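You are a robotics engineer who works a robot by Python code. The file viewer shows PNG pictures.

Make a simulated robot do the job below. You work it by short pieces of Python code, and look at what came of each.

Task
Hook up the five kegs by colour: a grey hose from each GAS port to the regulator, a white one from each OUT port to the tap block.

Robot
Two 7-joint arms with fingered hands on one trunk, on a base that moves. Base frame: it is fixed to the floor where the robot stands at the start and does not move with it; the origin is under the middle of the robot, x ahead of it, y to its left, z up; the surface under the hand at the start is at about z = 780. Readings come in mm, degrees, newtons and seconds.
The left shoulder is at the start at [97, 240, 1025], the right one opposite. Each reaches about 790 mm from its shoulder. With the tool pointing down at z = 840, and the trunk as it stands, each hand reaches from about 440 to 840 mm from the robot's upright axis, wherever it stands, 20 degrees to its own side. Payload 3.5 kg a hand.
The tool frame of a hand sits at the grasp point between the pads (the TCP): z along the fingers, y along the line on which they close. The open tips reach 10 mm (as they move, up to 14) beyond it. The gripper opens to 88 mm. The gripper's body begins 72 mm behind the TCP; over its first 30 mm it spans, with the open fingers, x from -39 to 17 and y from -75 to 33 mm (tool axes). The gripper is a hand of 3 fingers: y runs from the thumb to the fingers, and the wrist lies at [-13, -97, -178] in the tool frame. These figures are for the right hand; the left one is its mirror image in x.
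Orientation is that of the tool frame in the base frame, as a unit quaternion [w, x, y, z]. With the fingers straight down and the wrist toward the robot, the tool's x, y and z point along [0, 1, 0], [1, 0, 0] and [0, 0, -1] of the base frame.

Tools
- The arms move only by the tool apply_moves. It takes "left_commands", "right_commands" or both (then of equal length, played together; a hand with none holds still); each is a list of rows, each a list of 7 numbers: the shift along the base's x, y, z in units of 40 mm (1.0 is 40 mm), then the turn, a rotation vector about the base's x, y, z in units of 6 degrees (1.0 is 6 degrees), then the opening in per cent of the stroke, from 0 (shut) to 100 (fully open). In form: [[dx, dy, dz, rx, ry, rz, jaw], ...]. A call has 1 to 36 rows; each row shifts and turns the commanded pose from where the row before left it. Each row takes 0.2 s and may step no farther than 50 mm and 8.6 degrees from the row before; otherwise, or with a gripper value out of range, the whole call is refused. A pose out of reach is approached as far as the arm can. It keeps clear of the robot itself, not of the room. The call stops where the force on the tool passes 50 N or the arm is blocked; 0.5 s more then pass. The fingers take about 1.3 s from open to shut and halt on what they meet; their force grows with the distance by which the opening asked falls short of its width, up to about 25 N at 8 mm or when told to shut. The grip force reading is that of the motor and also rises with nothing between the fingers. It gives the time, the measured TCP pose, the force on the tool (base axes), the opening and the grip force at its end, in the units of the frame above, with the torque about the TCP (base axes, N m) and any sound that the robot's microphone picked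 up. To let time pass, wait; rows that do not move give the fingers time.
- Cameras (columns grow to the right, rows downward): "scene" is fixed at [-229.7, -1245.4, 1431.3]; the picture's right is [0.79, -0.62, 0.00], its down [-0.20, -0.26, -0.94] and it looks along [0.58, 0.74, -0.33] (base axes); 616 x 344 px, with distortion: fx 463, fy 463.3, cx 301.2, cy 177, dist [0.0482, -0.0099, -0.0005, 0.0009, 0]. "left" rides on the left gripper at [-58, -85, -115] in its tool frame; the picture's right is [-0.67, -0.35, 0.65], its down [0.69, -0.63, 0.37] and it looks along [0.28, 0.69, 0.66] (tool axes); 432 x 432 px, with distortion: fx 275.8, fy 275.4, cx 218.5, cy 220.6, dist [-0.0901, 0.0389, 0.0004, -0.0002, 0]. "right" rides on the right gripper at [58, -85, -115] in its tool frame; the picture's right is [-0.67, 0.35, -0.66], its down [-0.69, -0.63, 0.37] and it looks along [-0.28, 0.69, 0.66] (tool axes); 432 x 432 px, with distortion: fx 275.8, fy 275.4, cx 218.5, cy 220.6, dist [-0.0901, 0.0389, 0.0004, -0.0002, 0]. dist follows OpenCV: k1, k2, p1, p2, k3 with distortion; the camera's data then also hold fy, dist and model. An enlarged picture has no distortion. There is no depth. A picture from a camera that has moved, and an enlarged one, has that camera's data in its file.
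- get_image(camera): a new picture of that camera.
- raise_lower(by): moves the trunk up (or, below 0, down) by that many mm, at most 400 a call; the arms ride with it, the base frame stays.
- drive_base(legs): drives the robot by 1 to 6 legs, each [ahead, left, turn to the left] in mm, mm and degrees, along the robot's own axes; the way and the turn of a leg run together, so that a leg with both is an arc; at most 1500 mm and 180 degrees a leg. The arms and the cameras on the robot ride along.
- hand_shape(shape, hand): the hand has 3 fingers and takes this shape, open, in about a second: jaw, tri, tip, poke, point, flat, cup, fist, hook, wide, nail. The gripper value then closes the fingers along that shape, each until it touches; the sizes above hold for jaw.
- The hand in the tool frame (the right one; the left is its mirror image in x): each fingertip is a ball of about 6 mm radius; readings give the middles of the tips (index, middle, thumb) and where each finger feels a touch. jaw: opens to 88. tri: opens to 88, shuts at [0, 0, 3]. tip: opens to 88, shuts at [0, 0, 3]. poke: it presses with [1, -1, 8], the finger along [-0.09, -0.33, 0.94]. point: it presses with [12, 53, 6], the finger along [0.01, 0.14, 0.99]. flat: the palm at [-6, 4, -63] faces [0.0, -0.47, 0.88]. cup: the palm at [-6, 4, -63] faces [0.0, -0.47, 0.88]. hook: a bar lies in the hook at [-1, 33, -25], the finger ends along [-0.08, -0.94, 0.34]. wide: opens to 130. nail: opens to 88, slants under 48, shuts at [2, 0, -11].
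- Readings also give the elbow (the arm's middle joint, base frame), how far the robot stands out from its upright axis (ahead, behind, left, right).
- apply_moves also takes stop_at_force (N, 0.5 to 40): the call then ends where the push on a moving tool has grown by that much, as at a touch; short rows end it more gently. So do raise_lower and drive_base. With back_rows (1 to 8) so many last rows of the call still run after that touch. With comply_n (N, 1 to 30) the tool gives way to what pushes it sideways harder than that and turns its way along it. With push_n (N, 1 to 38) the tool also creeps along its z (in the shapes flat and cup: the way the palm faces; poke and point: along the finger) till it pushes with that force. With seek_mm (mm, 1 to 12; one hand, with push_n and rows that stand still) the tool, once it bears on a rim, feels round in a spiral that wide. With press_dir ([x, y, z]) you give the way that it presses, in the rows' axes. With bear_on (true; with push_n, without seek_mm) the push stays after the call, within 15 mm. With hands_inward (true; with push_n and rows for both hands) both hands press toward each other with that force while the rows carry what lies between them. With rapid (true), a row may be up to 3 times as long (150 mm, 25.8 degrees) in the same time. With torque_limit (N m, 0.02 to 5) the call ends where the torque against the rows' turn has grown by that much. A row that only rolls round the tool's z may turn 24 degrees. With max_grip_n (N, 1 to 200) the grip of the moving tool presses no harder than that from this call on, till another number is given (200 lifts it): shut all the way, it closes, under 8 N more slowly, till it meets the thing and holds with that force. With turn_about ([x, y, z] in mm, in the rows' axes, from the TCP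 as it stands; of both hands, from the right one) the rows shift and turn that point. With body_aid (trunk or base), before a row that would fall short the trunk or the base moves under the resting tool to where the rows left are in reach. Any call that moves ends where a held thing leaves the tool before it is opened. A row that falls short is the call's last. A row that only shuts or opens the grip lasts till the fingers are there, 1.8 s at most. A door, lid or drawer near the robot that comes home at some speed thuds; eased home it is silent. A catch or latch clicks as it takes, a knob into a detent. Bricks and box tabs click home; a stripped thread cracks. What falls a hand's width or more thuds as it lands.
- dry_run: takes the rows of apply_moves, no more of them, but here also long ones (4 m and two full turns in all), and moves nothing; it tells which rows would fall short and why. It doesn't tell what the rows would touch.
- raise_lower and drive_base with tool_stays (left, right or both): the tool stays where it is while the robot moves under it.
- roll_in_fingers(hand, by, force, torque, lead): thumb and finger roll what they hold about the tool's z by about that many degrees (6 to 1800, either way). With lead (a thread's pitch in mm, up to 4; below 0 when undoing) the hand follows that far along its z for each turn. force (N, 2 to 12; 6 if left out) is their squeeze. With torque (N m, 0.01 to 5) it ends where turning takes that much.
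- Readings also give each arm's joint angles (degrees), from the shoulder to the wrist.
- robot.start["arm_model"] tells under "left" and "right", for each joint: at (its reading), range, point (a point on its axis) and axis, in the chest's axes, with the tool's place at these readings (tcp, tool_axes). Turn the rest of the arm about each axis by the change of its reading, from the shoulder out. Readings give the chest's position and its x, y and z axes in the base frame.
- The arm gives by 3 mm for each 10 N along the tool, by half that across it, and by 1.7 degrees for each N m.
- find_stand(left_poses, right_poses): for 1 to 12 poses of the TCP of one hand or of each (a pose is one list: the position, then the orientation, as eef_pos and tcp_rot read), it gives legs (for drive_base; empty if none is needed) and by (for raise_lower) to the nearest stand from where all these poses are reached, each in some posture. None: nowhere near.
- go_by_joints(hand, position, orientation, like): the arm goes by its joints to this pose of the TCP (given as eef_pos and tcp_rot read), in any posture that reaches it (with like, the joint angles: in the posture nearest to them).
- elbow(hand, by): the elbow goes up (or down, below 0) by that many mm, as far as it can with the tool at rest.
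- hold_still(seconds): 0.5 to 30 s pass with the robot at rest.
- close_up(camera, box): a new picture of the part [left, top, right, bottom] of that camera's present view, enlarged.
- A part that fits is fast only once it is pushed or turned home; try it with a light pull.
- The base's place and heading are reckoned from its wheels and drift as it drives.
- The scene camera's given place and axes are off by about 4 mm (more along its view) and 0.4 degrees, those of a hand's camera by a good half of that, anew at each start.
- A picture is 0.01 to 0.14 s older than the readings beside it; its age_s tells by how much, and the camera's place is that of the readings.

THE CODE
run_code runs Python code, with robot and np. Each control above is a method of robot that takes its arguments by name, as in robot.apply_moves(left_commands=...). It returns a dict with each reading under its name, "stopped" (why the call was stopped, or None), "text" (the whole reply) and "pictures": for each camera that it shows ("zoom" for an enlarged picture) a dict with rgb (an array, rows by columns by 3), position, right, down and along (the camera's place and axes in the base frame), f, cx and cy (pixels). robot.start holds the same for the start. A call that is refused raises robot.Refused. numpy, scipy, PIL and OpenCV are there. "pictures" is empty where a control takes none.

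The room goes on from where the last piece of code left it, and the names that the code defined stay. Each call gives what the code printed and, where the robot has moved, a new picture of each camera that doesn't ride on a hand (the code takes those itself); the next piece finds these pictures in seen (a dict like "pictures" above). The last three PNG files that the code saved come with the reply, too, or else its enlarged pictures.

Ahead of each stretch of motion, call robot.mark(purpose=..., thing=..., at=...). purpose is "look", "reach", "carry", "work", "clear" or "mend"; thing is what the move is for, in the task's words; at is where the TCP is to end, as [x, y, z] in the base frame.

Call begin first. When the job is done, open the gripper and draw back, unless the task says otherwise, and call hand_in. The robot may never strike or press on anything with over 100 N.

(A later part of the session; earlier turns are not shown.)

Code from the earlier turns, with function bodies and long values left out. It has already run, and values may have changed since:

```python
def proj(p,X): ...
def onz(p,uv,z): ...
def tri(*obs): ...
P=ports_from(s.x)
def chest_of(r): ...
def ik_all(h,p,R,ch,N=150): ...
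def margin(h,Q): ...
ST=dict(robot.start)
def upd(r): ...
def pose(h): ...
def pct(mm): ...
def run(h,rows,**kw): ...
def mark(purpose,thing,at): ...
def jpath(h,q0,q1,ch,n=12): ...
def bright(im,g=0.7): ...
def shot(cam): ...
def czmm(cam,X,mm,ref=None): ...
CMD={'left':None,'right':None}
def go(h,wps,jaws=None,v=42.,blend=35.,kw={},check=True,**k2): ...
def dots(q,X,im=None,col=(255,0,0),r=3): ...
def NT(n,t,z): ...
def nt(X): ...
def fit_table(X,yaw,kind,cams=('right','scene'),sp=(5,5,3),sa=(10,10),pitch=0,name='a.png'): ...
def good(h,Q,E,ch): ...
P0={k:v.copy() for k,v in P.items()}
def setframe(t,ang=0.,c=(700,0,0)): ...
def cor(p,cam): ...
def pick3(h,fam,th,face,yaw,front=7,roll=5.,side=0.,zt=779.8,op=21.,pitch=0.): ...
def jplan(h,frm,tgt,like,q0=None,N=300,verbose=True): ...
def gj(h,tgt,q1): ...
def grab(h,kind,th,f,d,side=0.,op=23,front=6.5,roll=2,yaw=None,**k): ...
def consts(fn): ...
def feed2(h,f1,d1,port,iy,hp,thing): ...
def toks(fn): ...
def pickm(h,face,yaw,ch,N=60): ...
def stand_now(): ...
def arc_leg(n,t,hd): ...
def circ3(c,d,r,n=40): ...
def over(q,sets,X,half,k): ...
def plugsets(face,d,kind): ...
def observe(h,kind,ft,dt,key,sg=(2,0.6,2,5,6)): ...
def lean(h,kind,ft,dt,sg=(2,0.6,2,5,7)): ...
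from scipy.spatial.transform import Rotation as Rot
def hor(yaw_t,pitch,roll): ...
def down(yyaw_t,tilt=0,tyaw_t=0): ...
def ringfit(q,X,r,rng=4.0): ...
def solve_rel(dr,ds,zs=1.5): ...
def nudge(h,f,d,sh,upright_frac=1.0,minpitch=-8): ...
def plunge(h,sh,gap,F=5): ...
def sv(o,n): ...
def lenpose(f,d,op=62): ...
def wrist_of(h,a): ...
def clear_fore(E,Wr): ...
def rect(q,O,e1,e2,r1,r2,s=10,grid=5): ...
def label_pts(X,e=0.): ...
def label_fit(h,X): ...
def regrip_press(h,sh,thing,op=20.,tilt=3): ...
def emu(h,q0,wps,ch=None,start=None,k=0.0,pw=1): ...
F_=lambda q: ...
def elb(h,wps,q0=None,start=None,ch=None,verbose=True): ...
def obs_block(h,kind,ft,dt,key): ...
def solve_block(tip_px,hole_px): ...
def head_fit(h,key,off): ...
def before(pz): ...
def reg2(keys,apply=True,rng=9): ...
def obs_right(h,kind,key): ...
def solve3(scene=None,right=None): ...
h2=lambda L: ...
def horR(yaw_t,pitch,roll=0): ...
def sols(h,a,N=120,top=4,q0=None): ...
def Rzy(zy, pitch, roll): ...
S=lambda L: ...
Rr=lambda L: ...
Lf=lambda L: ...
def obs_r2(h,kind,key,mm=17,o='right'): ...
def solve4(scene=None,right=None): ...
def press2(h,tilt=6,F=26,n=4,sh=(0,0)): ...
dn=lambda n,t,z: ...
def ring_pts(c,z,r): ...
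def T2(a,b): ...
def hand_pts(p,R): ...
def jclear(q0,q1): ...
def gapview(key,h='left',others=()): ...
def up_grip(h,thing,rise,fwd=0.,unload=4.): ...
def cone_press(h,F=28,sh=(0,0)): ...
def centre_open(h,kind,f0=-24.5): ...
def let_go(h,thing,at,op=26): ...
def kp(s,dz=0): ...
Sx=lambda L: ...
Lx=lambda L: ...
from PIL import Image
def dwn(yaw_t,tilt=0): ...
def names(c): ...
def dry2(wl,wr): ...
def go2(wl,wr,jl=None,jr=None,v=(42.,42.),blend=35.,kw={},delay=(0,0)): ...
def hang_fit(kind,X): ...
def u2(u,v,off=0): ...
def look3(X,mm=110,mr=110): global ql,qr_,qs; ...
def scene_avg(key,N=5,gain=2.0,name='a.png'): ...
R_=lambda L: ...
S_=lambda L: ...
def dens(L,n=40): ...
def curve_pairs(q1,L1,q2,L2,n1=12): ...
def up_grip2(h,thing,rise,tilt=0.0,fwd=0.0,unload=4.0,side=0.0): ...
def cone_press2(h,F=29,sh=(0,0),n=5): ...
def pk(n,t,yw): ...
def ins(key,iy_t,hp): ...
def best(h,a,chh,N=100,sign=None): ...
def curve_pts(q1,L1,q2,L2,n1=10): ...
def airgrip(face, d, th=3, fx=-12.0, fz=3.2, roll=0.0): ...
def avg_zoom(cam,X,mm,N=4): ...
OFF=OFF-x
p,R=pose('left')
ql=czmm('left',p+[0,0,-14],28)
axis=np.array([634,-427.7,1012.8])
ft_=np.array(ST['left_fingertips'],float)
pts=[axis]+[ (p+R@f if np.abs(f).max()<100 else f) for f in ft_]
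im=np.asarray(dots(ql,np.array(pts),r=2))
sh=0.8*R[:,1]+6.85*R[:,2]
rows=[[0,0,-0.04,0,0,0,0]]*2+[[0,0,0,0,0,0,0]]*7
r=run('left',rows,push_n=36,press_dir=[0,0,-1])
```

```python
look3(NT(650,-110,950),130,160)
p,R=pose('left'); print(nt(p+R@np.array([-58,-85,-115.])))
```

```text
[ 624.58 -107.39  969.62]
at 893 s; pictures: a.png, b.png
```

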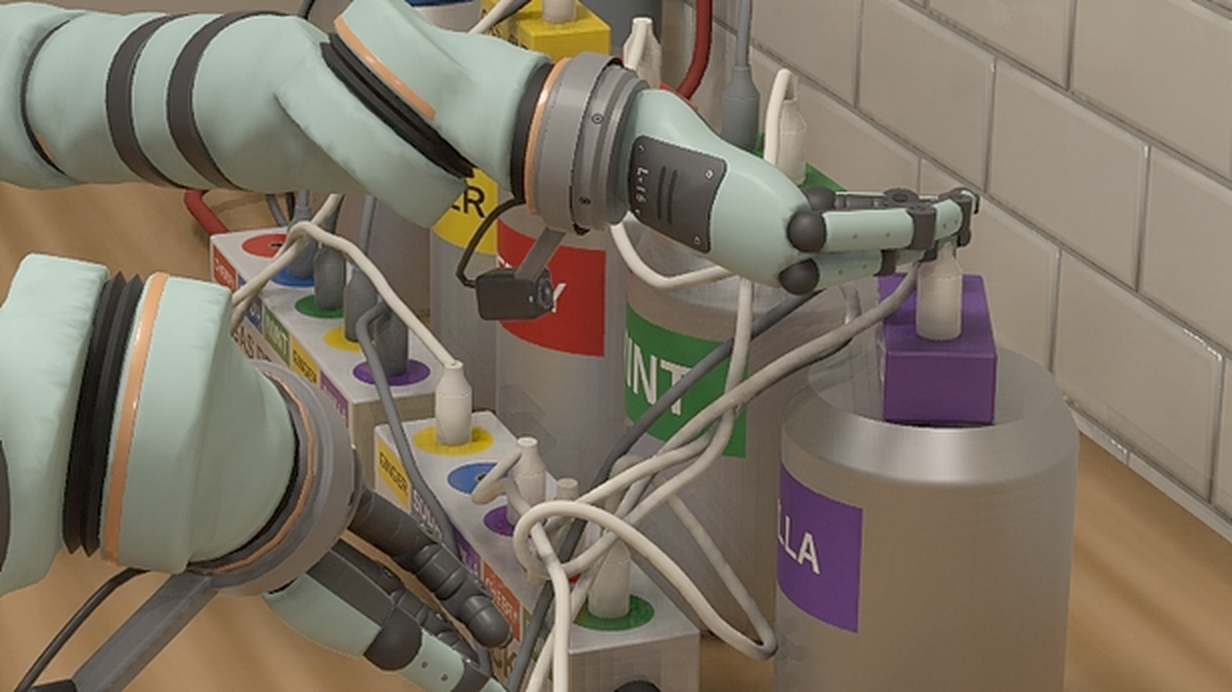

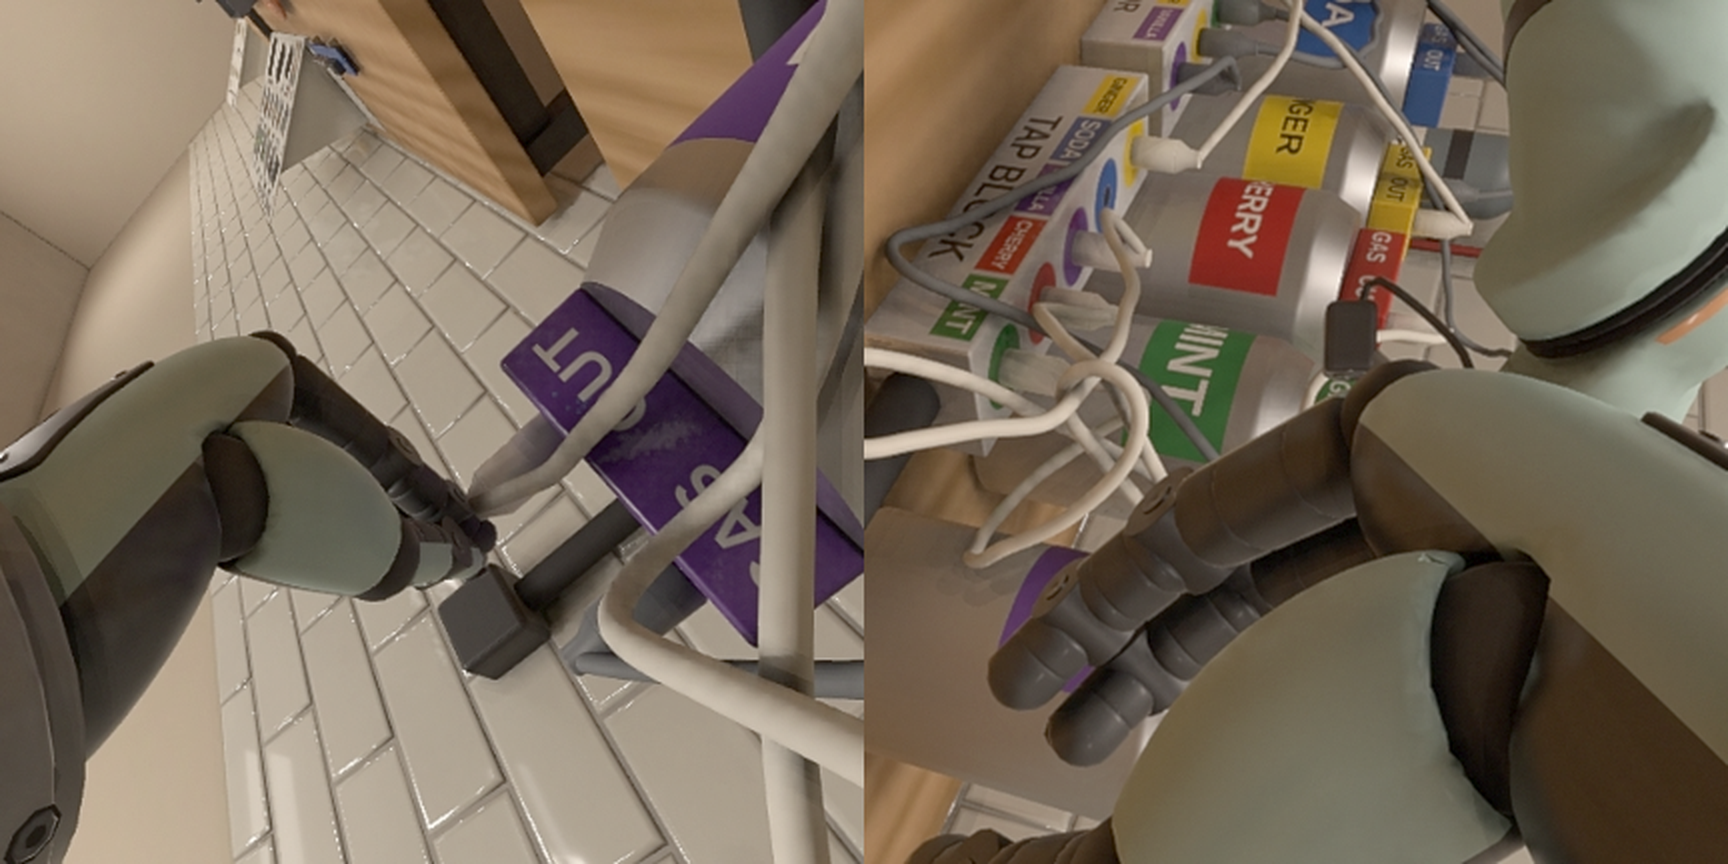

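```python
print(toks(jplan)); print(); print(toks(gj)); print(); print(toks(pk)); print(); print(toks(best)); print(); print(toks(emu)); print(); print(toks(pick3))
print(ST['stands out'])
```

```text
chest_of + NULL ST CALL ch ik_all + NULL h BUILD_LIST tgt LIST_EXTEND ch LIST_APPEND N LIST_APPEND INTRINSIC_LIST_TO_TUPLE CALL_FUNCTION_EX UNPACK_SEQUENCE Q, E good + NULL h, Q E, ch CALL margin + NULL h, Q CALL 12 > & g, Q g BINARY_SUBSCR Q, Q np argmin + NULL|self np linalg norm + NULL|self Q, like - 1 ('axis',) CALL_KW CALL BINARY_SUBSCR q1 np array + NULL|self q0 to L1 ST h '_joint angles' + BINARY_SUBSCR to L2 q0 CALL q0 frm to L3 ik + NULL h BUILD_LIST frm LIST_EXTEND q0 LIST_APPEND ch LIST_APPEND INTRINSIC_LIST_TO_TUPLE CALL_FUNCTION_EX 0 BINARY_SUBSCR q0 jpath + NULL h, q0 q1, ch 10 CALL jp verbose TO_BOOL to L6 print + NULL 'q1' q1 round + NULL|self CALL CALL jp GET_ITER to L5 r_ print + NULL '  tcp' nt + NULL r_ None 3 BINARY_SLICE CALL round + NULL|self CALL 'wrist' nt + NULL r_ 3 6 BINARY_SLICE CALL round + NULL|self CALL 'elbow' nt + NULL r_ 6 9 BINARY_SLICE CALL round + NULL|self CALL 'cam' nt + NULL r_ 9 None BINARY_SLICE CALL round + NULL|self CALL CALL to L4 END_FOR q1 RETURN_VALUE

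upd + NULL robot go_by_joints + NULL|self h, tgt 0 BINARY_SUBSCR GET_ITER x SWAP BUILD_LIST SWAP GET_ITER to L2 x float + NULL x CALL LIST_APPEND to L1 END_FOR SWAP x R2q + NULL tgt 1 BINARY_SUBSCR CALL q1 GET_ITER x SWAP BUILD_LIST SWAP GET_ITER to L4 x float + NULL x CALL LIST_APPEND to L3 END_FOR SWAP x ('hand', 'position', 'orientation', 'like') CALL_KW CALL r show + NULL h CALL extra + NULL r CALL None CMD h STORE_SUBSCR r RETURN_VALUE SWAP SWAP x RERAISE SWAP SWAP x RERAISE

pick3 + NULL 'left' 'B' 3 NT + NULL n, t 787.8 CALL yw 18.6 - 7 2 23 ('front', 'roll', 'op') CALL_KW 0 BINARY_SUBSCR RETURN_VALUE

ik_all + NULL h, a 0 BINARY_SUBSCR a 1 BINARY_SUBSCR chh, N ('N',) CALL_KW o, o 0 BINARY_SUBSCR o 1 BINARY_SUBSCR E, Q len + NULL Q CALL 0 bool(==) to L1 'none' good + NULL h, Q E, chh CALL g, Q g BINARY_SUBSCR E, g BINARY_SUBSCR E, Q len + NULL Q CALL 0 bool(==) to L2 'nogood' margin + NULL h, Q CALL m '' s np array + NULL|self E GET_ITER e SWAP BUILD_LIST SWAP GET_ITER to L4 e clear_fore + NULL e wrist_of + NULL h, a CALL CALL LIST_APPEND to L3 END_FOR SWAP e CALL cl (-1, 1) GET_ITER to L7 sg np sign + NULL|self Q None None BUILD_SLICE 5 BUILD_TUPLE BINARY_SUBSCR CALL sg == cl 85 >= & k k any + NULL|self CALL TO_BOOL to L6 np flatnonzero + NULL|self k CALL m, k BINARY_SUBSCR argmax + NULL|self CALL BINARY_SUBSCR i, s ' %s m%.0f c%.0f |' Q, i BINARY_SUBSCR round + NULL|self CALL astype + NULL|self int CALL tolist + NULL|self CALL m, i BINARY_SUBSCR cl, i BINARY_SUBSCR BUILD_TUPLE % += s to L5 s ' - |' += s to L5 END_FOR s RETURN_VALUE SWAP SWAP e RERAISE

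ch to L1 chest_of + NULL ST CALL to L2 ch ch np array + NULL|self q0 float CALL q start to L3 fk + NULL h, q ch CALL None 2 BINARY_SLICE to L4 start cur BUILD_LIST out wps GET_ITER EXTENDED_ARG to L8 w max + NULL 2 int + NULL max + NULL np linalg norm + NULL|self w 0 BINARY_SUBSCR cur 0 BINARY_SUBSCR - CALL 12 / np degrees + NULL|self Rot from_matrix + NULL|self w 1 BINARY_SUBSCR cur 1 BINARY_SUBSCR T @ CALL magnitude + NULL|self CALL CALL 2.3 / CALL CALL CALL n range + NULL 1 n 1 + CALL GET_ITER EXTENDED_ARG to L7 i cur 0 BINARY_SUBSCR w 0 BINARY_SUBSCR cur 0 BINARY_SUBSCR - i * n / + p slerpR + NULL cur 1 BINARY_SUBSCR w 1 BINARY_SUBSCR i, n / CALL R fk + NULL h, q ch CALL UNPACK_SEQUENCE pp RR pts axs np vstack + NULL|self np cross + NULL|self axs pp pts - CALL T 200 / axs T BUILD_LIST CALL J np linalg svd + NULL|self J CALL 2 BINARY_SUBSCR -1 BINARY_SUBSCR nv q MID - HR / u q, k nv * nv np sign + NULL|self u CALL abs + NULL u CALL pw ** * @ * - q ik + NULL h, p R, q ch 20 ('it',) CALL_KW UNPACK_SEQUENCE q ep er pts out append + NULL|self np r_ q pts 3 BINARY_SUBSCR clear_fore + NULL pts 3 BINARY_SUBSCR wrist_of + NULL h, p R BUILD_TUPLE CALL CALL ep BUILD_TUPLE BINARY_SUBSCR CALL EXTENDED_ARG to L6 END_FOR w cur EXTENDED_ARG to L5 END_FOR np array + NULL|self out CALL RETURN_VALUE

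unit + NULL hv + NULL yaw CALL UP np tan + NULL|self np radians + NULL|self pitch CALL CALL * + CALL d (1, -1) GET_ITER to L3 sg pick2 + NULL h, fam th, face d, front 2.5 sg, roll * ('front', 'depth', 'roll') CALL_KW UNPACK_SEQUENCE a, ft dt a 1 BINARY_SUBSCR (2, 1) BINARY_SUBSCR 0 bool(>=) to L2 to L1 a, ft dt BUILD_TUPLE best to L1 END_FOR best UNPACK_SEQUENCE UNPACK_SEQUENCE p R ft, dt h 'right' bool(==) to L4 1 to L5 -1 m op 2 / 6.2 + y np array + NULL|self 5 m * y 3 BUILD_LIST -9 m * y 3 BUILD_LIST 0 y UNARY_NEGATIVE 2.8 BUILD_LIST BUILD_LIST CALL T T R 2 BINARY_SUBSCR @ min + NULL|self CALL 7.4 abs + NULL R (2, 2) BINARY_SUBSCR CALL * - 4.9 abs + NULL R (2, 0) BINARY_SUBSCR CALL * - low p copy + NULL|self CALL p zt low - p 2 STORE_SUBSCR unit + NULL np r_ R None 2 BUILD_SLICE 1 BUILD_TUPLE BINARY_SUBSCR 0 BUILD_TUPLE BINARY_SUBSCR CALL yh p yh side 0.7 + * + p R T np asarray + NULL|self face float CALL p - @ ft 0 ft 1 STORE_SUBSCR p R BUILD_TUPLE ft, dt BUILD_TUPLE RETURN_VALUE
[787.0, 256.0, 345.0, 575.0]
at 893 s; pictures: none, as the robot has not moved
```

```python
q=shot('scene')
x0,y0,h0=ST['robot x, y, heading']; print(x0,y0,h0, ST['chest position'], ST['trunk travel left (down, up)'])
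def base_outline(a,b,rc,z,x0=x0,y0=y0,h0=h0):
    pts=[]
    for sx,sy,a0 in ((1,1,0),(-1,1,90),(-1,-1,180),(1,-1,270)):
        for an in np.linspace(a0,a0+90,8):
            pts.append([sx*(a-rc)+rc*np.cos(np.radians(an)),sy*(b-rc)+rc*np.sin(np.radians(an)),0])
    pts=np.array(pts)@Rot.from_euler('z',h0,degrees=True).as_matrix().T+[x0,y0,z]
    return pts
im=Image.fromarray(bright(q['rgb'])).resize((1848,1032),Image.LANCZOS)
from PIL import ImageDraw
d=ImageDraw.Draw(im)
for z,col in ((700,(255,0,0)),(650,(0,255,0))):
    for u,v in proj(q,base_outline(256,250,150,z))*3:
        d.ellipse([u-3,v-3,u+3,v+3],fill=col)
for u,v in proj(q,np.array([NT(295,t,779.8) for t in range(-600,900,50)]))*3:
    d.ellipse([u-3,v-3,u+3,v+3],fill=(0,0,255))
im.crop((0,400,1000,1032)).save('a.png')
```

```text
-33.0 -35.0 -28.8 [13.2, -58.0, 1047.3] [-132.0, 322.0]
at 895 s; pictures: a.png
```

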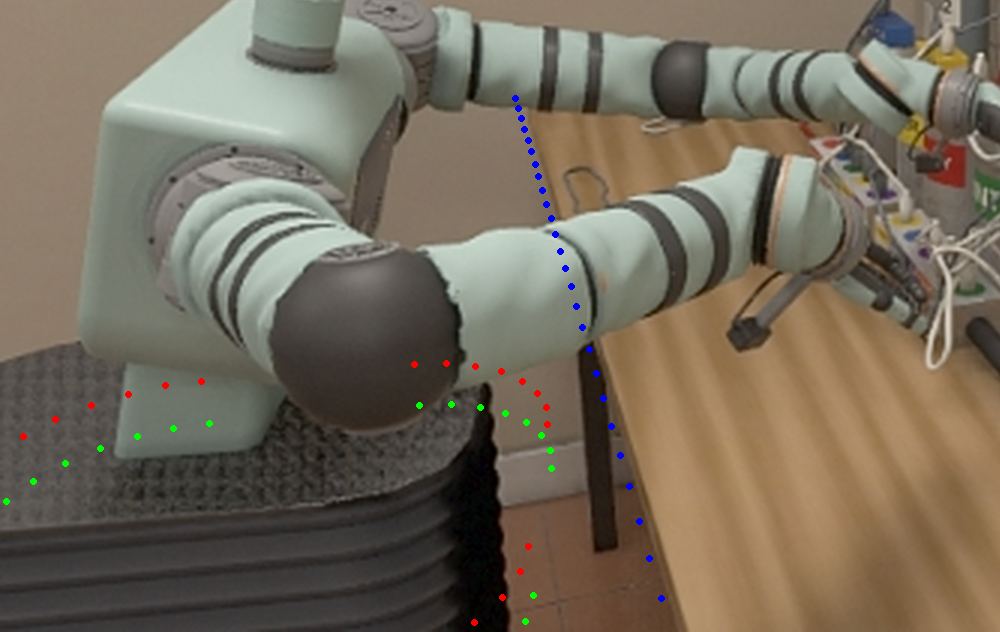

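```python
p,R=pose('left')
w=[(p+[0,0,22],R),(p+[0,0,30]-R[:,2]*60,R),(NT(545,-120,1030),hor(0,15,0))]
print(elb('left',w,verbose=False))
mark('clear','white hose plug in the vanilla OUT port',w[-1][0])
r=go('left',w,jaws=[0,pct(12),pct(23)],v=36,blend=12)
print(arc_leg(10,380,-28))
look3(NT(650,-110,950),160,160)
```

```text
175.6980145680509
t 897.7  l p [479.8, -283.9, 1017.1] F [1.4, 0.2, -0.3] w 22.0 gf 0.1 q [76, 42, -42, 129, 44, -91, 5] ez 953
   | stops so far: 1
   err [  1.5   3.7 -12.9] ang 0.65 rows 9
[-110.63074272236213, 411.8803437976255, -17.8]
at 898 s; pictures: scene, a.png, b.png
```

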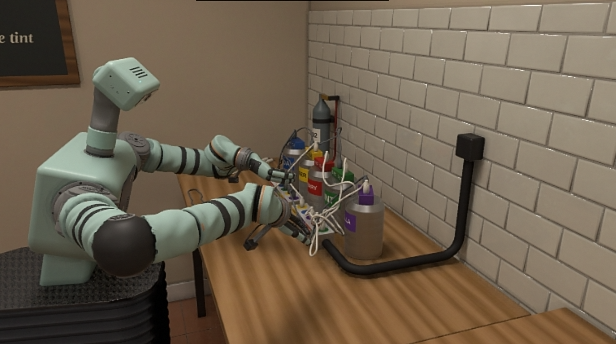

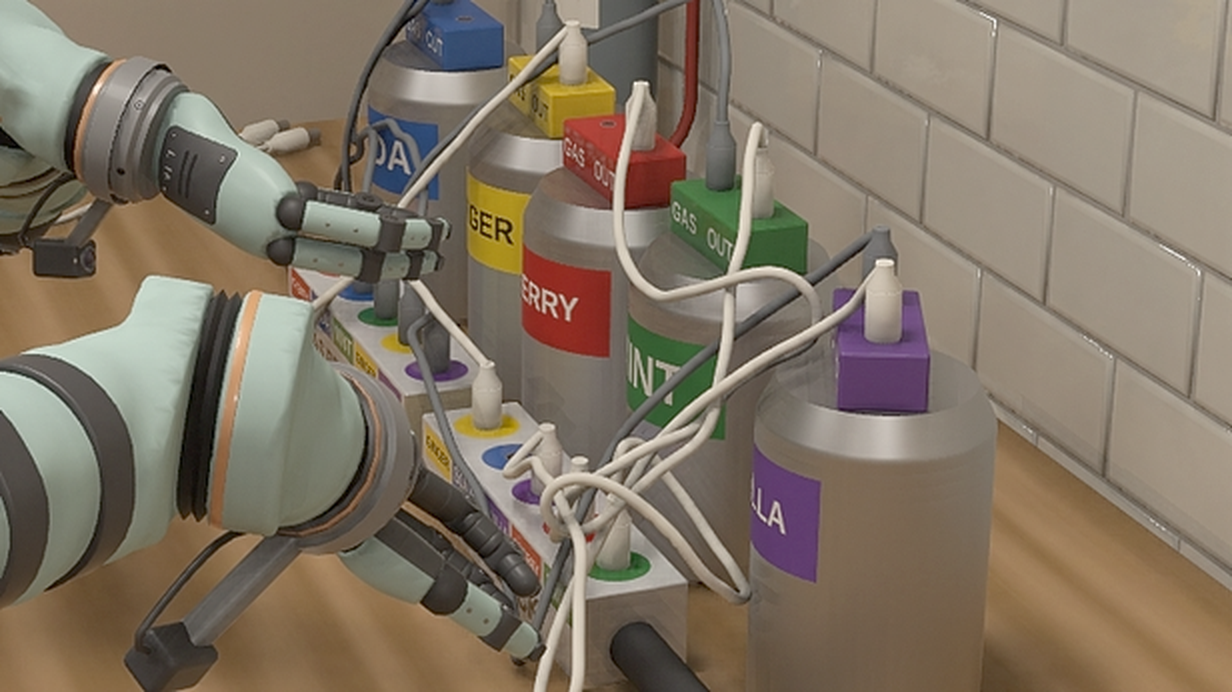

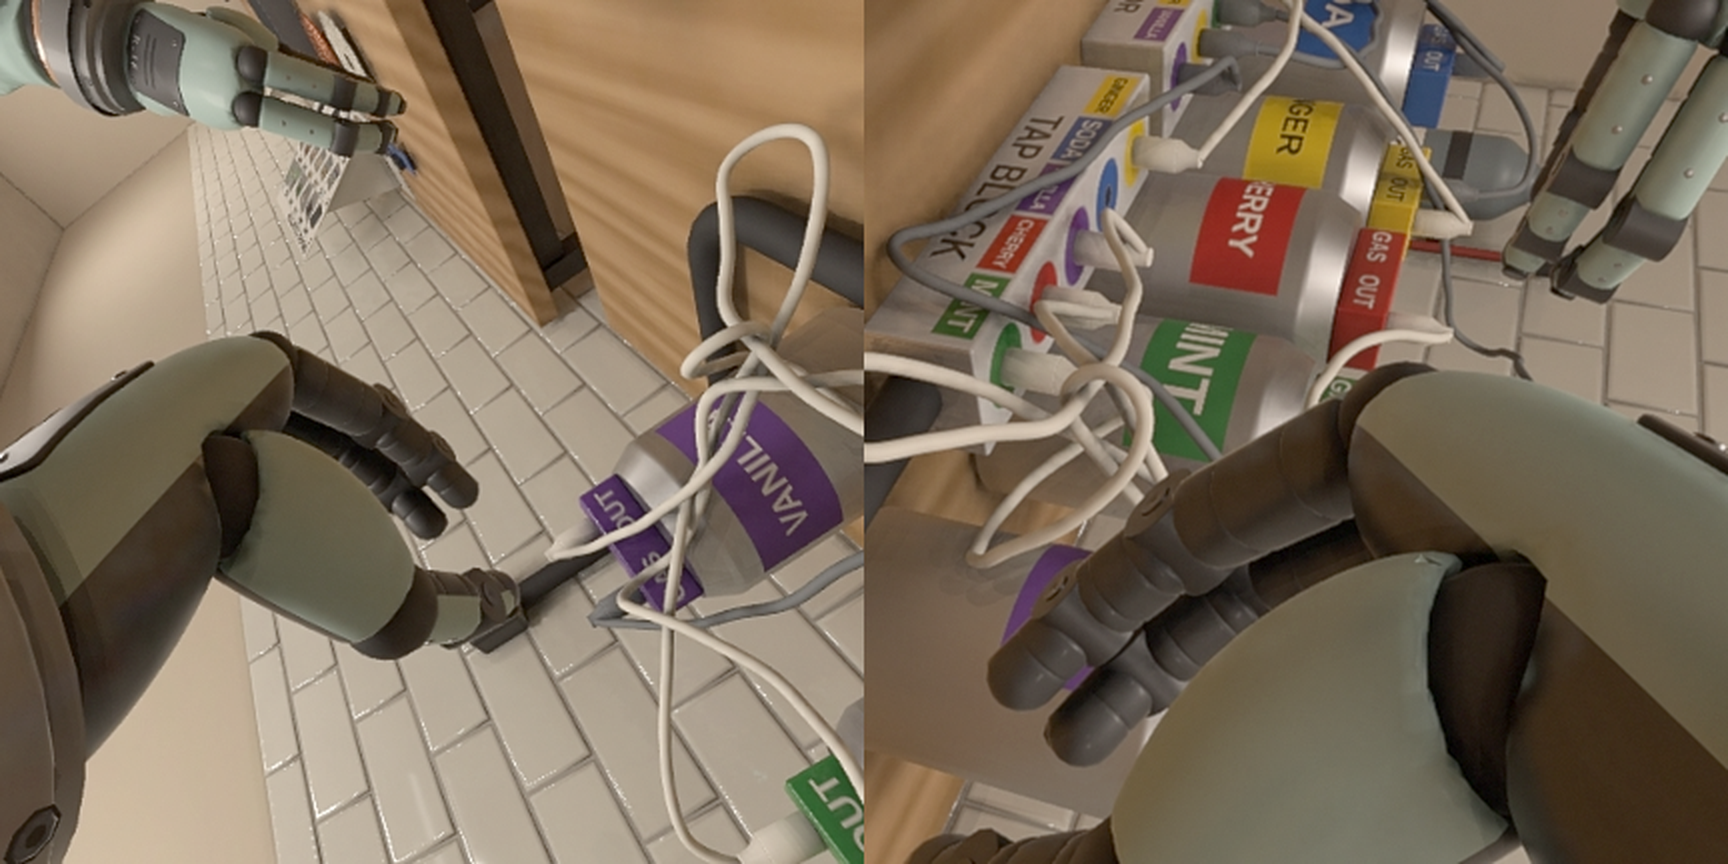

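```python
mark('reach','white hose for the soda keg',NT(735,762,830))
r=robot.drive_base(legs=[arc_leg(10,380,-28)]); upd(r); CMD['left']=CMD['right']=None
print(r['stopped'],stand_now()); ch=chest_of(ST)
for h in ('left','right'): print(h,nt(pose(h)[0]),ST[h+'_joint angles'])
look3(NT(600,400,850),400,400)
```

```text
None (array([ 14.8 , 372.37,   0.  ]), -28.1)
left [ 524.67  126.77 1015.9 ] [75.8, 41.5, -42.4, 128.5, 43.9, -90.8, 5.1]
right [416.46 -83.11 945.1 ] [88.1, 91.7, -68.9, 119.2, 106.2, -32.3, -49.1]
at 900 s; pictures: scene, a.png, b.png
```

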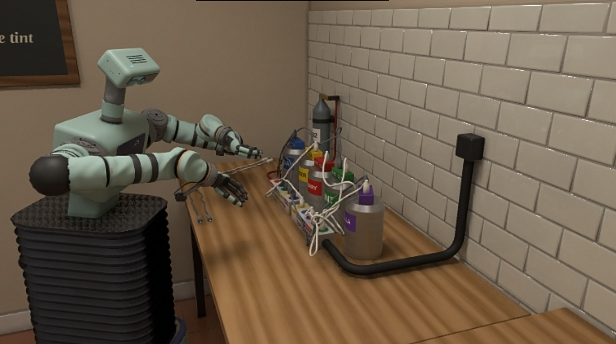

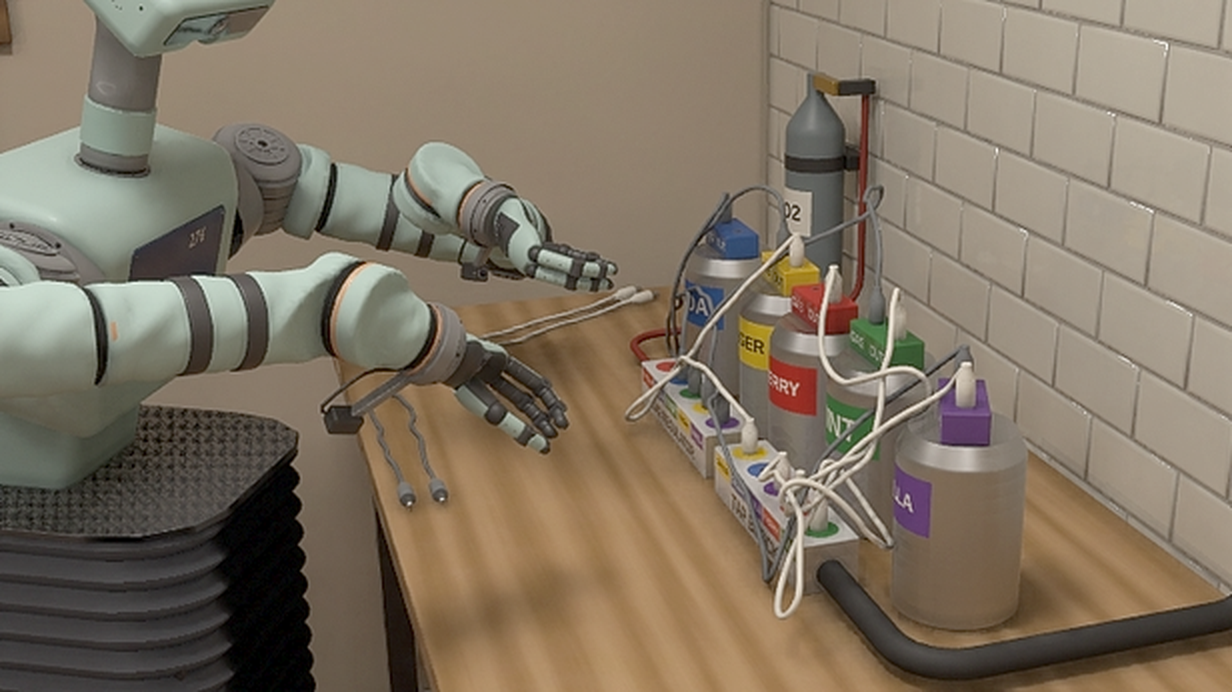

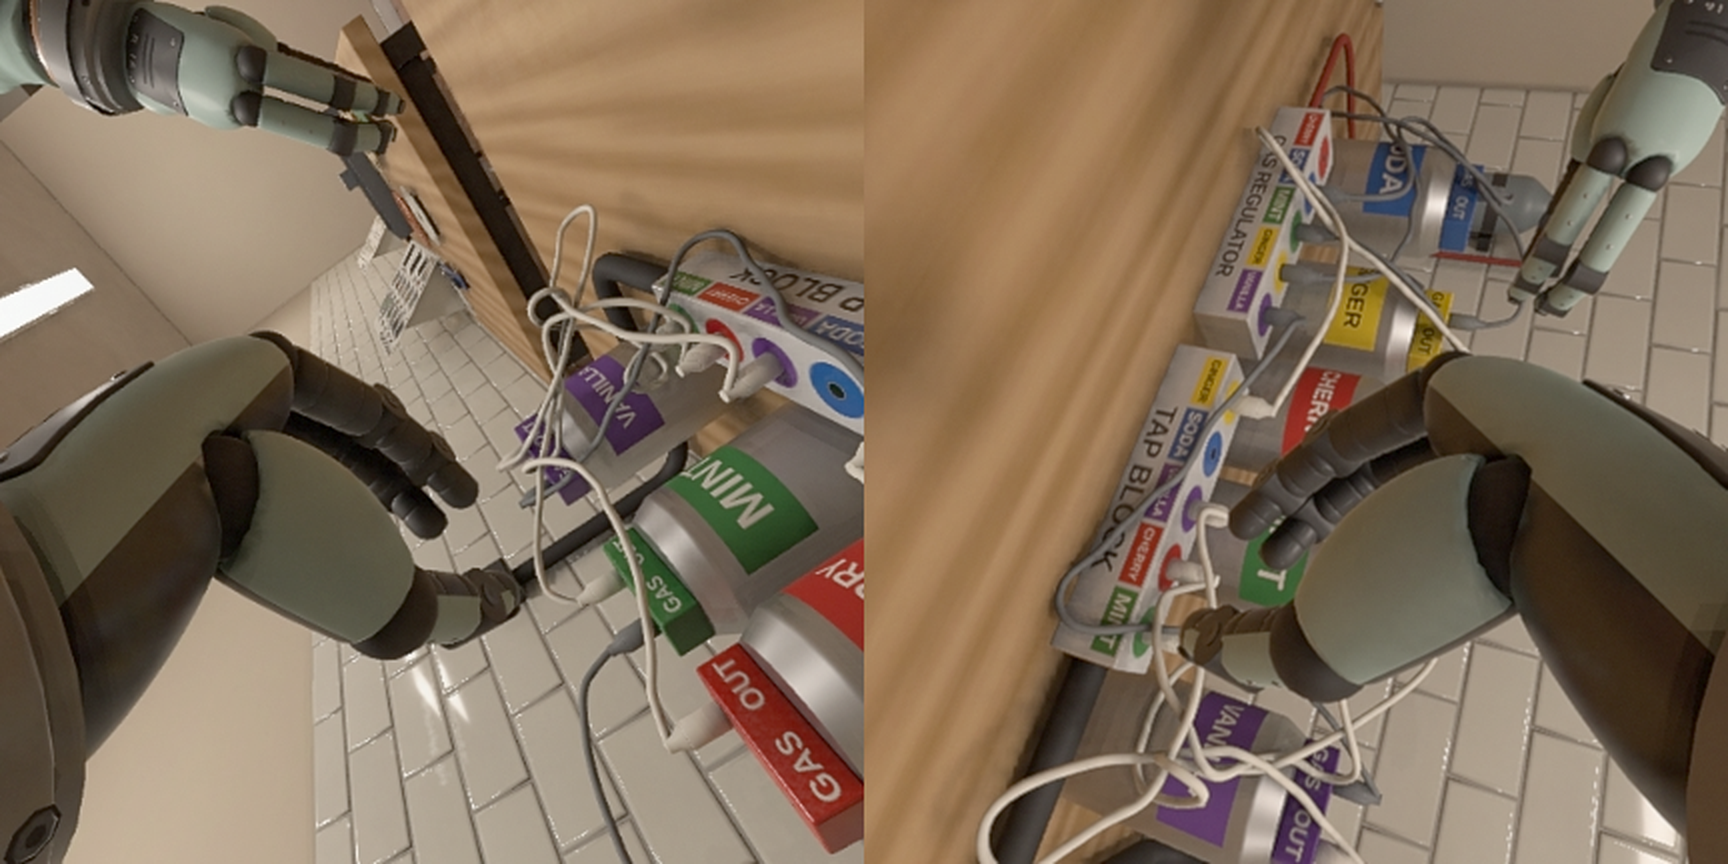

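```python
qa=czmm('right',P['Tsoda'],30); qb=czmm('left',P['Tsoda'],30); qc=czmm('right',P['Rcherry'],40); qd=czmm('left',P['Gcherry'],50)
pts=np.array([P[k] for k in P])
ims=[np.asarray(dots(q,pts,r=1)) for q in (qa,qb,qc,qd)]
Image.fromarray(np.hstack([bright(i) for i in ims])).save('b.png')
print(toks(setframe)); print(P['Tsoda']-P0['Tsoda'], OFF)
```

```text
Rot from_euler + NULL|self 'z' ang True ('degrees',) CALL_KW as_matrix + NULL|self CALL Rz np array + NULL|self c float CALL c, Rz FR 'R' STORE_SUBSCR c, Rz c @ - np asarray + NULL|self t float CALL + FR 't' STORE_SUBSCR P0 GET_ITER to L2 k, Rz P0 k BINARY_SUBSCR @ FR 't' BINARY_SUBSCR + P k STORE_SUBSCR to L1 END_FOR None
[-3.89 -5.36  0.  ] [-2.43 -3.11  0.7 ]
at 900 s; pictures: b.png
```

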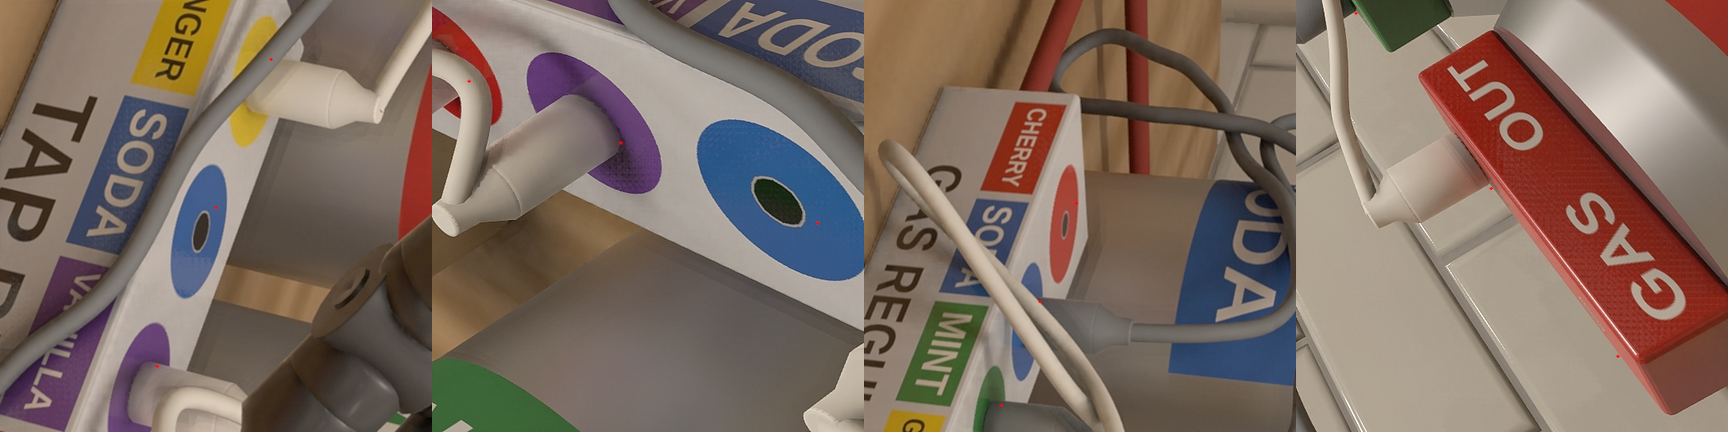

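```python
X=tri((qa,(201,231)),(qb,(346,200))); print(X)
X=X[0] if isinstance(X,tuple) else X
print(np.array(X)-P['Tsoda'], onz(qa,(201,231),830.8)-P['Tsoda'], onz(qb,(346,200),830.8)-P['Tsoda'], onz(qc,(200,224),830.8)-P['Rcherry'])
print(toks(cor))
```

```text
(array([ 628.04, -176.88,  830.2 ]), [0.4, 0.4])
[-4.03 -7.24 -0.6 ] [-6.57 -7.16  0.  ] [-4.17 -6.88  0.  ] [ -8.04 -12.57   0.  ]
corr + NULL p CC cam BINARY_SUBSCR CALL q cam 'scene' bool(==) to L3 FR 'R' BINARY_SUBSCR q 'position' BINARY_SUBSCR @ FR 't' BINARY_SUBSCR + q 'position' STORE_SUBSCR ('right', 'down', 'along') GET_ITER to L2 k FR 'R' BINARY_SUBSCR q, k BINARY_SUBSCR @ q, k STORE_SUBSCR to L1 END_FOR q RETURN_VALUE
at 900 s; pictures: none, as the robot has not moved
```

```python
cur=P['Tsoda']-P0['Tsoda']
setframe(cur+np.array([-4.2,-7.4,0]),0.0); OFF=np.zeros(3)
print({k:nt(P[k]).round(1).tolist() for k in ('Tsoda','Rcherry','Gcherry','Osoda')})
print(toks(NT)); 
qs=avg_zoom('scene',NT(690,740,790),75)
Image.fromarray(bright(qs['rgb'])).resize((1232,692),Image.LANCZOS).save('a.png')
print(toks(fit_table)); print(toks(grab))
```

```text
{'Tsoda': [651.5, 32.5, 830.8], 'Rcherry': [651.6, 348.3, 830.8], 'Gcherry': [743.9, 138.6, 974.6], 'Osoda': [742.8, 380.3, 974.6]}
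tn n * tt t * + UP z * + RETURN_VALUE
cams GET_ITER c SWAP BUILD_LIST SWAP GET_ITER to L2 c czmm + NULL c, X 40 CALL LIST_APPEND to L1 END_FOR vs c unit + NULL hv + NULL yaw CALL UP np tan + NULL|self np radians + NULL|self pitch CALL CALL * + CALL d0 fit_plug + NULL vs, X d0, kind sp, sa ('sp', 'sa') CALL_KW UNPACK_SEQUENCE fc, dd sc print + NULL 'plug' fc 'nt' nt + NULL fc CALL 'yaw %.1f pitch %.1f sc %.2f' yawof + NULL dd CALL np degrees + NULL|self np arcsin + NULL|self dd 2 BINARY_SUBSCR CALL CALL sc BUILD_TUPLE % CALL vs GET_ITER q SWAP BUILD_LIST SWAP GET_ITER to L4 q bright + NULL draw_plug + NULL q, fc dd, kind CALL 0.8 CALL LIST_APPEND to L3 END_FOR ims q name TO_BOOL to L5 montage + NULL ims, name 1 CALL fc, dd ims BUILD_TUPLE RETURN_VALUE SWAP SWAP c RERAISE SWAP SWAP q RERAISE
yaw to L1 yawof + NULL d CALL to L2 yaw y, yaw to L3 f to L4 reyaw + NULL f, d yaw CALL f descend + NULL h 'B' th, f y BUILD_TUPLE side, op front, roll ('side', 'op', 'front', 'roll') BUILD_CONST_KEY_MAP k DICT_MERGE CALL_FUNCTION_EX UNPACK_SEQUENCE ft, dt dz dz 1.6 bool(>) to L5 print + NULL 'not down' CALL None shut_check + NULL h, kind ft, dt CALL RETURN_VALUE
at 900 s; pictures: a.png
```

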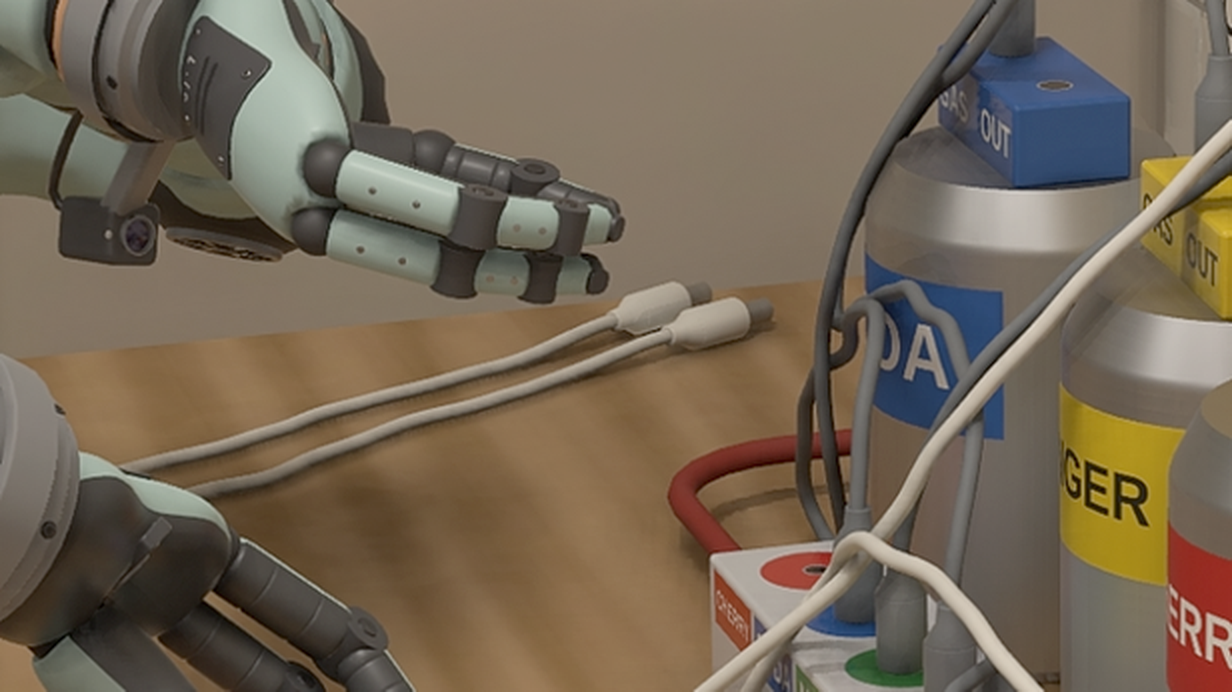

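```python
Xa=onz(qs,(750/2,315/2),787.8); Xb=onz(qs,(688/2,297/2),787.8); print(nt(Xa),nt(Xb))
fa,da,_=fit_table(Xa,23-18.6,'W',cams=('scene',),sp=(4,4,0.5),sa=(8,2))
q1_=czmm('scene',NT(850,560,1050),200); q2_=czmm('right',NT(850,560,1050),250)
Image.fromarray(np.hstack([np.pad(bright(q1_['rgb']),((0,86),(0,0),(0,0))),bright(q2_['rgb'])])).resize((1572,648)).save('b.png')
```

```text
[746.72 756.33 787.8 ] [730.29 787.77 787.8 ]
plug [944.69 482.41 787.65] nt [741.48 758.53 787.65] yaw 8.6 pitch 0.1 sc 0.51
at 900 s; pictures: a.png, b.png
```

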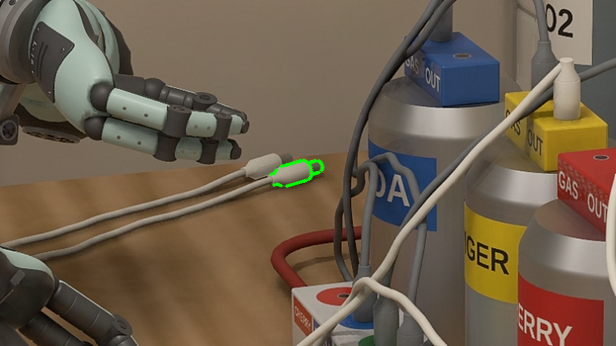

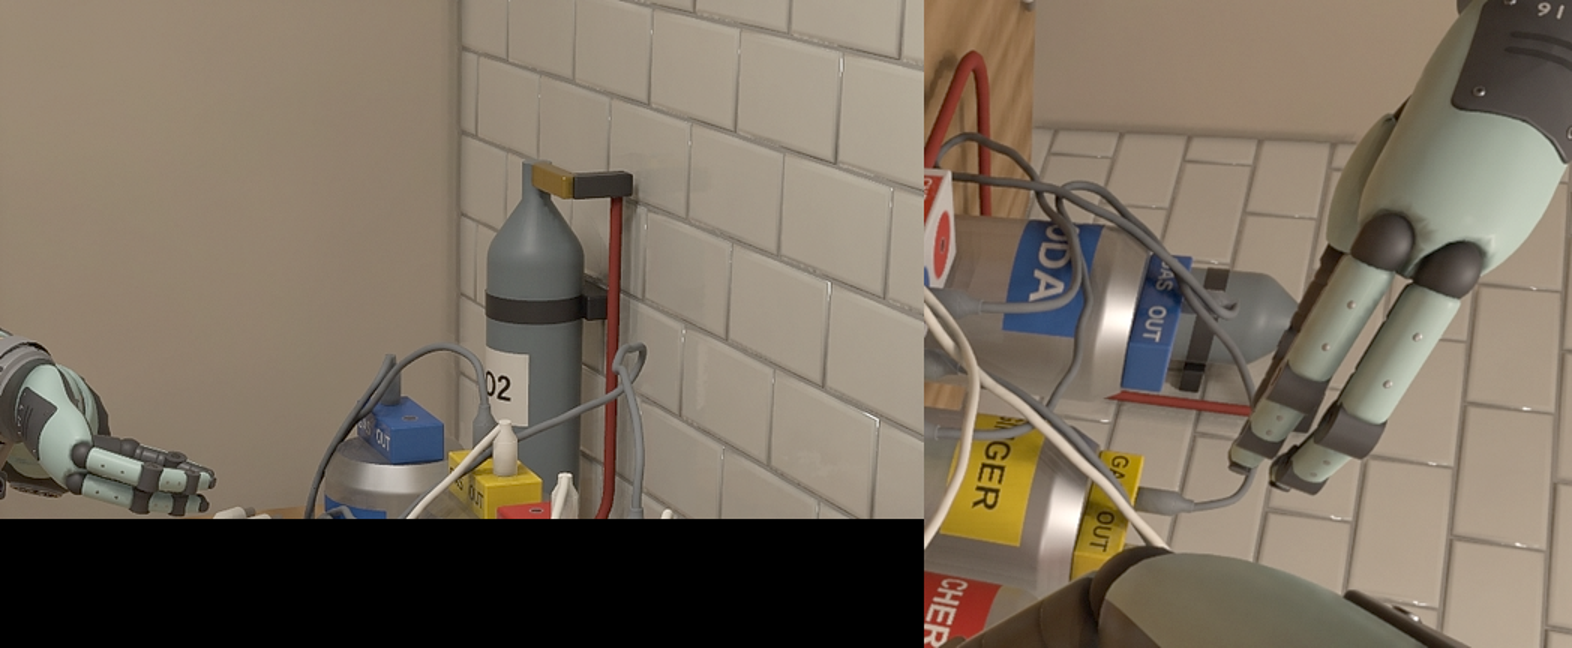

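```python
Xc=tri((q1_,(534/1.5,308/1.5)),(q2_,((1207-924)/1.5,318/1.5))); print('cyl',nt(Xc[0]),Xc[1])
pkA=pk(744,757,25); print(nt(pkA[0]), 'wrist',nt(wrist_of('left',pkA)))
hovA=(pkA[0]+[0,0,45],pkA[1])
print(best('left',pkA,ch,N=300)); print(best('left',hovA,ch,N=300))
hiA=(NT(660,720,930),pkA[1])
print(best('left',hiA,ch,N=300))
q1=jplan('left',None,hiA,[90,83,-106,53,-126,107,-83])
for j in ST['arm_model']['left'] if isinstance(ST['arm_model']['left'],list) else ST['arm_model']['left'].items(): print(j)
```

```text
cyl [929.   606.4  993.75] [1.1, 1.1]
[732.73 752.42 790.85] wrist [756.1  649.54 964.44]
 [80, 32, 92, 51, -68, -101, 112] m49 c179 | [84, 33, 99, 51, 44, 96, -127] m45 c185 |
 [84, 33, 89, 53, -67, -105, 110] m51 c200 | [92, 34, 104, 53, 35, 94, -129] m43 c230 |
 [86, 22, 76, 84, -60, -118, 94] m45 c194 | [115, 24, 110, 84, 22, 80, -133] m37 c324 |
q1 [ 116.  102. -111.   84. -152.  142.  -93.]
  tcp [ 522.  127. 1019.] wrist [ 391.  270. 1080.] elbow [510. 502. 957.] cam [428. 247. 995.]
  tcp [ 541.  102. 1062.] wrist [ 418.  263. 1070.] elbow [518. 520. 987.] cam [ 475.  228. 1002.]
  tcp [ 543.   87. 1096.] wrist [ 451.  265. 1062.] elbow [ 522.  539. 1015.] cam [ 523.  219. 1018.]
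  tcp [ 534.   83. 1101.] wrist [ 489.  275. 1057.] elbow [ 523.  560. 1043.] cam [ 565.  221. 1039.]
  tcp [ 533.   93. 1067.] wrist [ 529.  296. 1057.] elbow [ 519.  583. 1068.] cam [ 600.  232. 1055.]
  tcp [ 557.  132. 1006.] wrist [ 570.  327. 1061.] elbow [ 511.  607. 1091.] cam [ 633.  256. 1061.]
  tcp [608. 211. 942.] wrist [ 608.  369. 1069.] elbow [ 499.  631. 1111.] cam [ 668.  297. 1055.]
  tcp [664. 330. 900.] wrist [ 640.  420. 1080.] elbow [ 484.  656. 1126.] cam [ 706.  361. 1045.]
  tcp [700. 472. 891.] wrist [ 665.  480. 1090.] elbow [ 466.  682. 1137.] cam [ 739.  449. 1038.]
  tcp [697. 610. 907.] wrist [ 680.  547. 1099.] elbow [ 445.  706. 1143.] cam [ 753.  554. 1039.]
  tcp [660. 720. 930.] wrist [ 684.  617. 1103.] elbow [ 423.  730. 1144.] cam [ 745.  661. 1045.]
('at', [8.48, 110.92, 69.03, 92.33, 161.49, -144.04, 81.21])
('range', [[-66.0, 170.0], [-23.0, 147.0], [-147.0, 147.0], [2.0, 144.0], [-164.0, 164.0], [-164.0, 164.0], [-172.0, 172.0]])
('point', [[36.5, 171.6, 0.7], [39.4, 238.9, 1.0], [38.4, 323.3, 33.3], [42.3, 510.1, 135.1], [61.8, 501.4, 228.6], [103.5, 426.7, 403.1], [147.9, 426.7, 370.7]])
('axis', [[0.0013, -0.9549, -0.2968], [0.9887, -0.0434, 0.1438], [0.011, -0.9338, -0.3575], [0.9768, 0.0866, -0.196], [-0.2143, 0.3847, -0.8978], [-0.9086, -0.1313, -0.3965], [-0.8077, -0.0012, 0.5896]])
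('slides', [False, False, False, False, False, False, False])
('tcp', [247.8, 414.3, 261.0])
('tool_axes', [[0.0001, 1.0, 0.0021], [0.957, -0.0007, 0.2902], [0.2902, 0.002, -0.957]])
at 900 s; pictures: none, as the robot has not moved
```

```python
def allsol(h,a,N=400,mm=12):
    o=ik_all(h,a[0],a[1],ch,N=N); Q,E=o[0],o[1]
    g=good(h,Q,E,ch)&(margin(h,Q)>mm)
    return Q[g],E[g]
Q,E=allsol('left',pkA)
print(len(Q))
import collections
cl=collections.defaultdict(list)
for q,e in zip(Q,E): cl[(int(np.sign(q[2])),int(np.sign(q[4])),int(np.sign(q[5])),int(np.sign(q[6])))].append((q,e))
for k,v in cl.items():
    v.sort(key=lambda a:a[1][2])
    print(k,len(v))
    for q,e in [v[0],v[len(v)//2],v[-1]]: print('    ',q.round(),nt(e).round(),'m%.0f'%margin('left',q[None])[0])
print(toks(jpath)); print(toks(good))
```

```text
312
(1, -1, -1, 1) 85
     [  60.   40.   50.   50.   -1. -134.  137.] [486. 572. 907.] m30
     [  78.   32.   88.   51.  -62. -104.  113.] [508. 505. 952.] m49
     [ 101.   41.  135.   50. -130.  -76.  116.] [ 525.  503. 1050.] m12
(1, 1, -1, 1) 30
     [  57.   42.   43.   50.   11. -139.  143.] [483. 586. 906.] m25
     [  55.   45.   36.   50.   25. -144.  150.] [479. 602. 907.] m20
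     [  52.   50.   25.   50.   43. -150.  160.] [475. 622. 912.] m12
(-1, 1, -1, 1) 4
     [ 100.   77. -134.   50.  135.  -95.  160.] [ 498.  641. 1090.] m12
     [ 100.   77. -134.   50.  135.  -95.  160.] [ 498.  640. 1090.] m12
     [ 100.   77. -134.   50.  135.  -95.  160.] [ 498.  640. 1090.] m12
(-1, -1, 1, -1) 52
     [  68.   80.  -67.   50. -152.  121.  -91.] [ 479.  683. 1032.] m12
     [  86.   81. -103.   51. -126.  107.  -82.] [ 488.  666. 1066.] m38
     [ 100.   77. -134.   50. -102.   95.  -78.] [ 498.  640. 1090.] m13
(1, 1, 1, -1) 119
     [  57.   42.   43.   50.   84.  139. -144.] [483. 586. 906.] m25
     [  69.   34.   70.   50.   66.  118. -138.] [498. 531. 924.] m34
     [ 101.   41.  135.   50.    7.   76. -107.] [ 525.  503. 1050.] m12
(-1, 1, 1, -1) 22
     [  49.   62.   -0.   49.  131.  151. -130.] [470. 663. 942.] m13
     [  49.   66.  -11.   49.  148.  147. -122.] [470. 674. 958.] m16
     [  50.   68.  -14.   49.  152.  145. -119.] [470. 676. 963.] m12
BUILD_LIST out np linspace + NULL|self 0 1 n 1 + CALL GET_ITER to L4 t fk + NULL h np array + NULL|self q0 CALL 1 t - * np array + NULL|self q1 CALL t * + ch CALL UNPACK_SEQUENCE p, R pts, _ out append + NULL|self np r_ p, pts 5 BINARY_SUBSCR pts 3 BINARY_SUBSCR p, R np array + NULL|self 58 h 'right' bool(==) to L2 1 to L3 -1 * -85 -115 BUILD_LIST CALL @ + BUILD_TUPLE BINARY_SUBSCR CALL to L1 END_FOR np array + NULL|self out CALL RETURN_VALUE
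E, ch 0 BINARY_SUBSCR - ch 1 BINARY_SUBSCR @ El, El None None BUILD_SLICE 1 BUILD_TUPLE BINARY_SUBSCR h 'left' bool(==) to L1 1 to L2 -1 * side E None None BUILD_SLICE 2 BUILD_TUPLE BINARY_SUBSCR 870 > E tn @ 200 < | side 210 > El None None BUILD_SLICE 0 BUILD_TUPLE BINARY_SUBSCR 220 > | & E tt @ 870 < & RETURN_VALUE
at 900 s; pictures: none, as the robot has not moved
```

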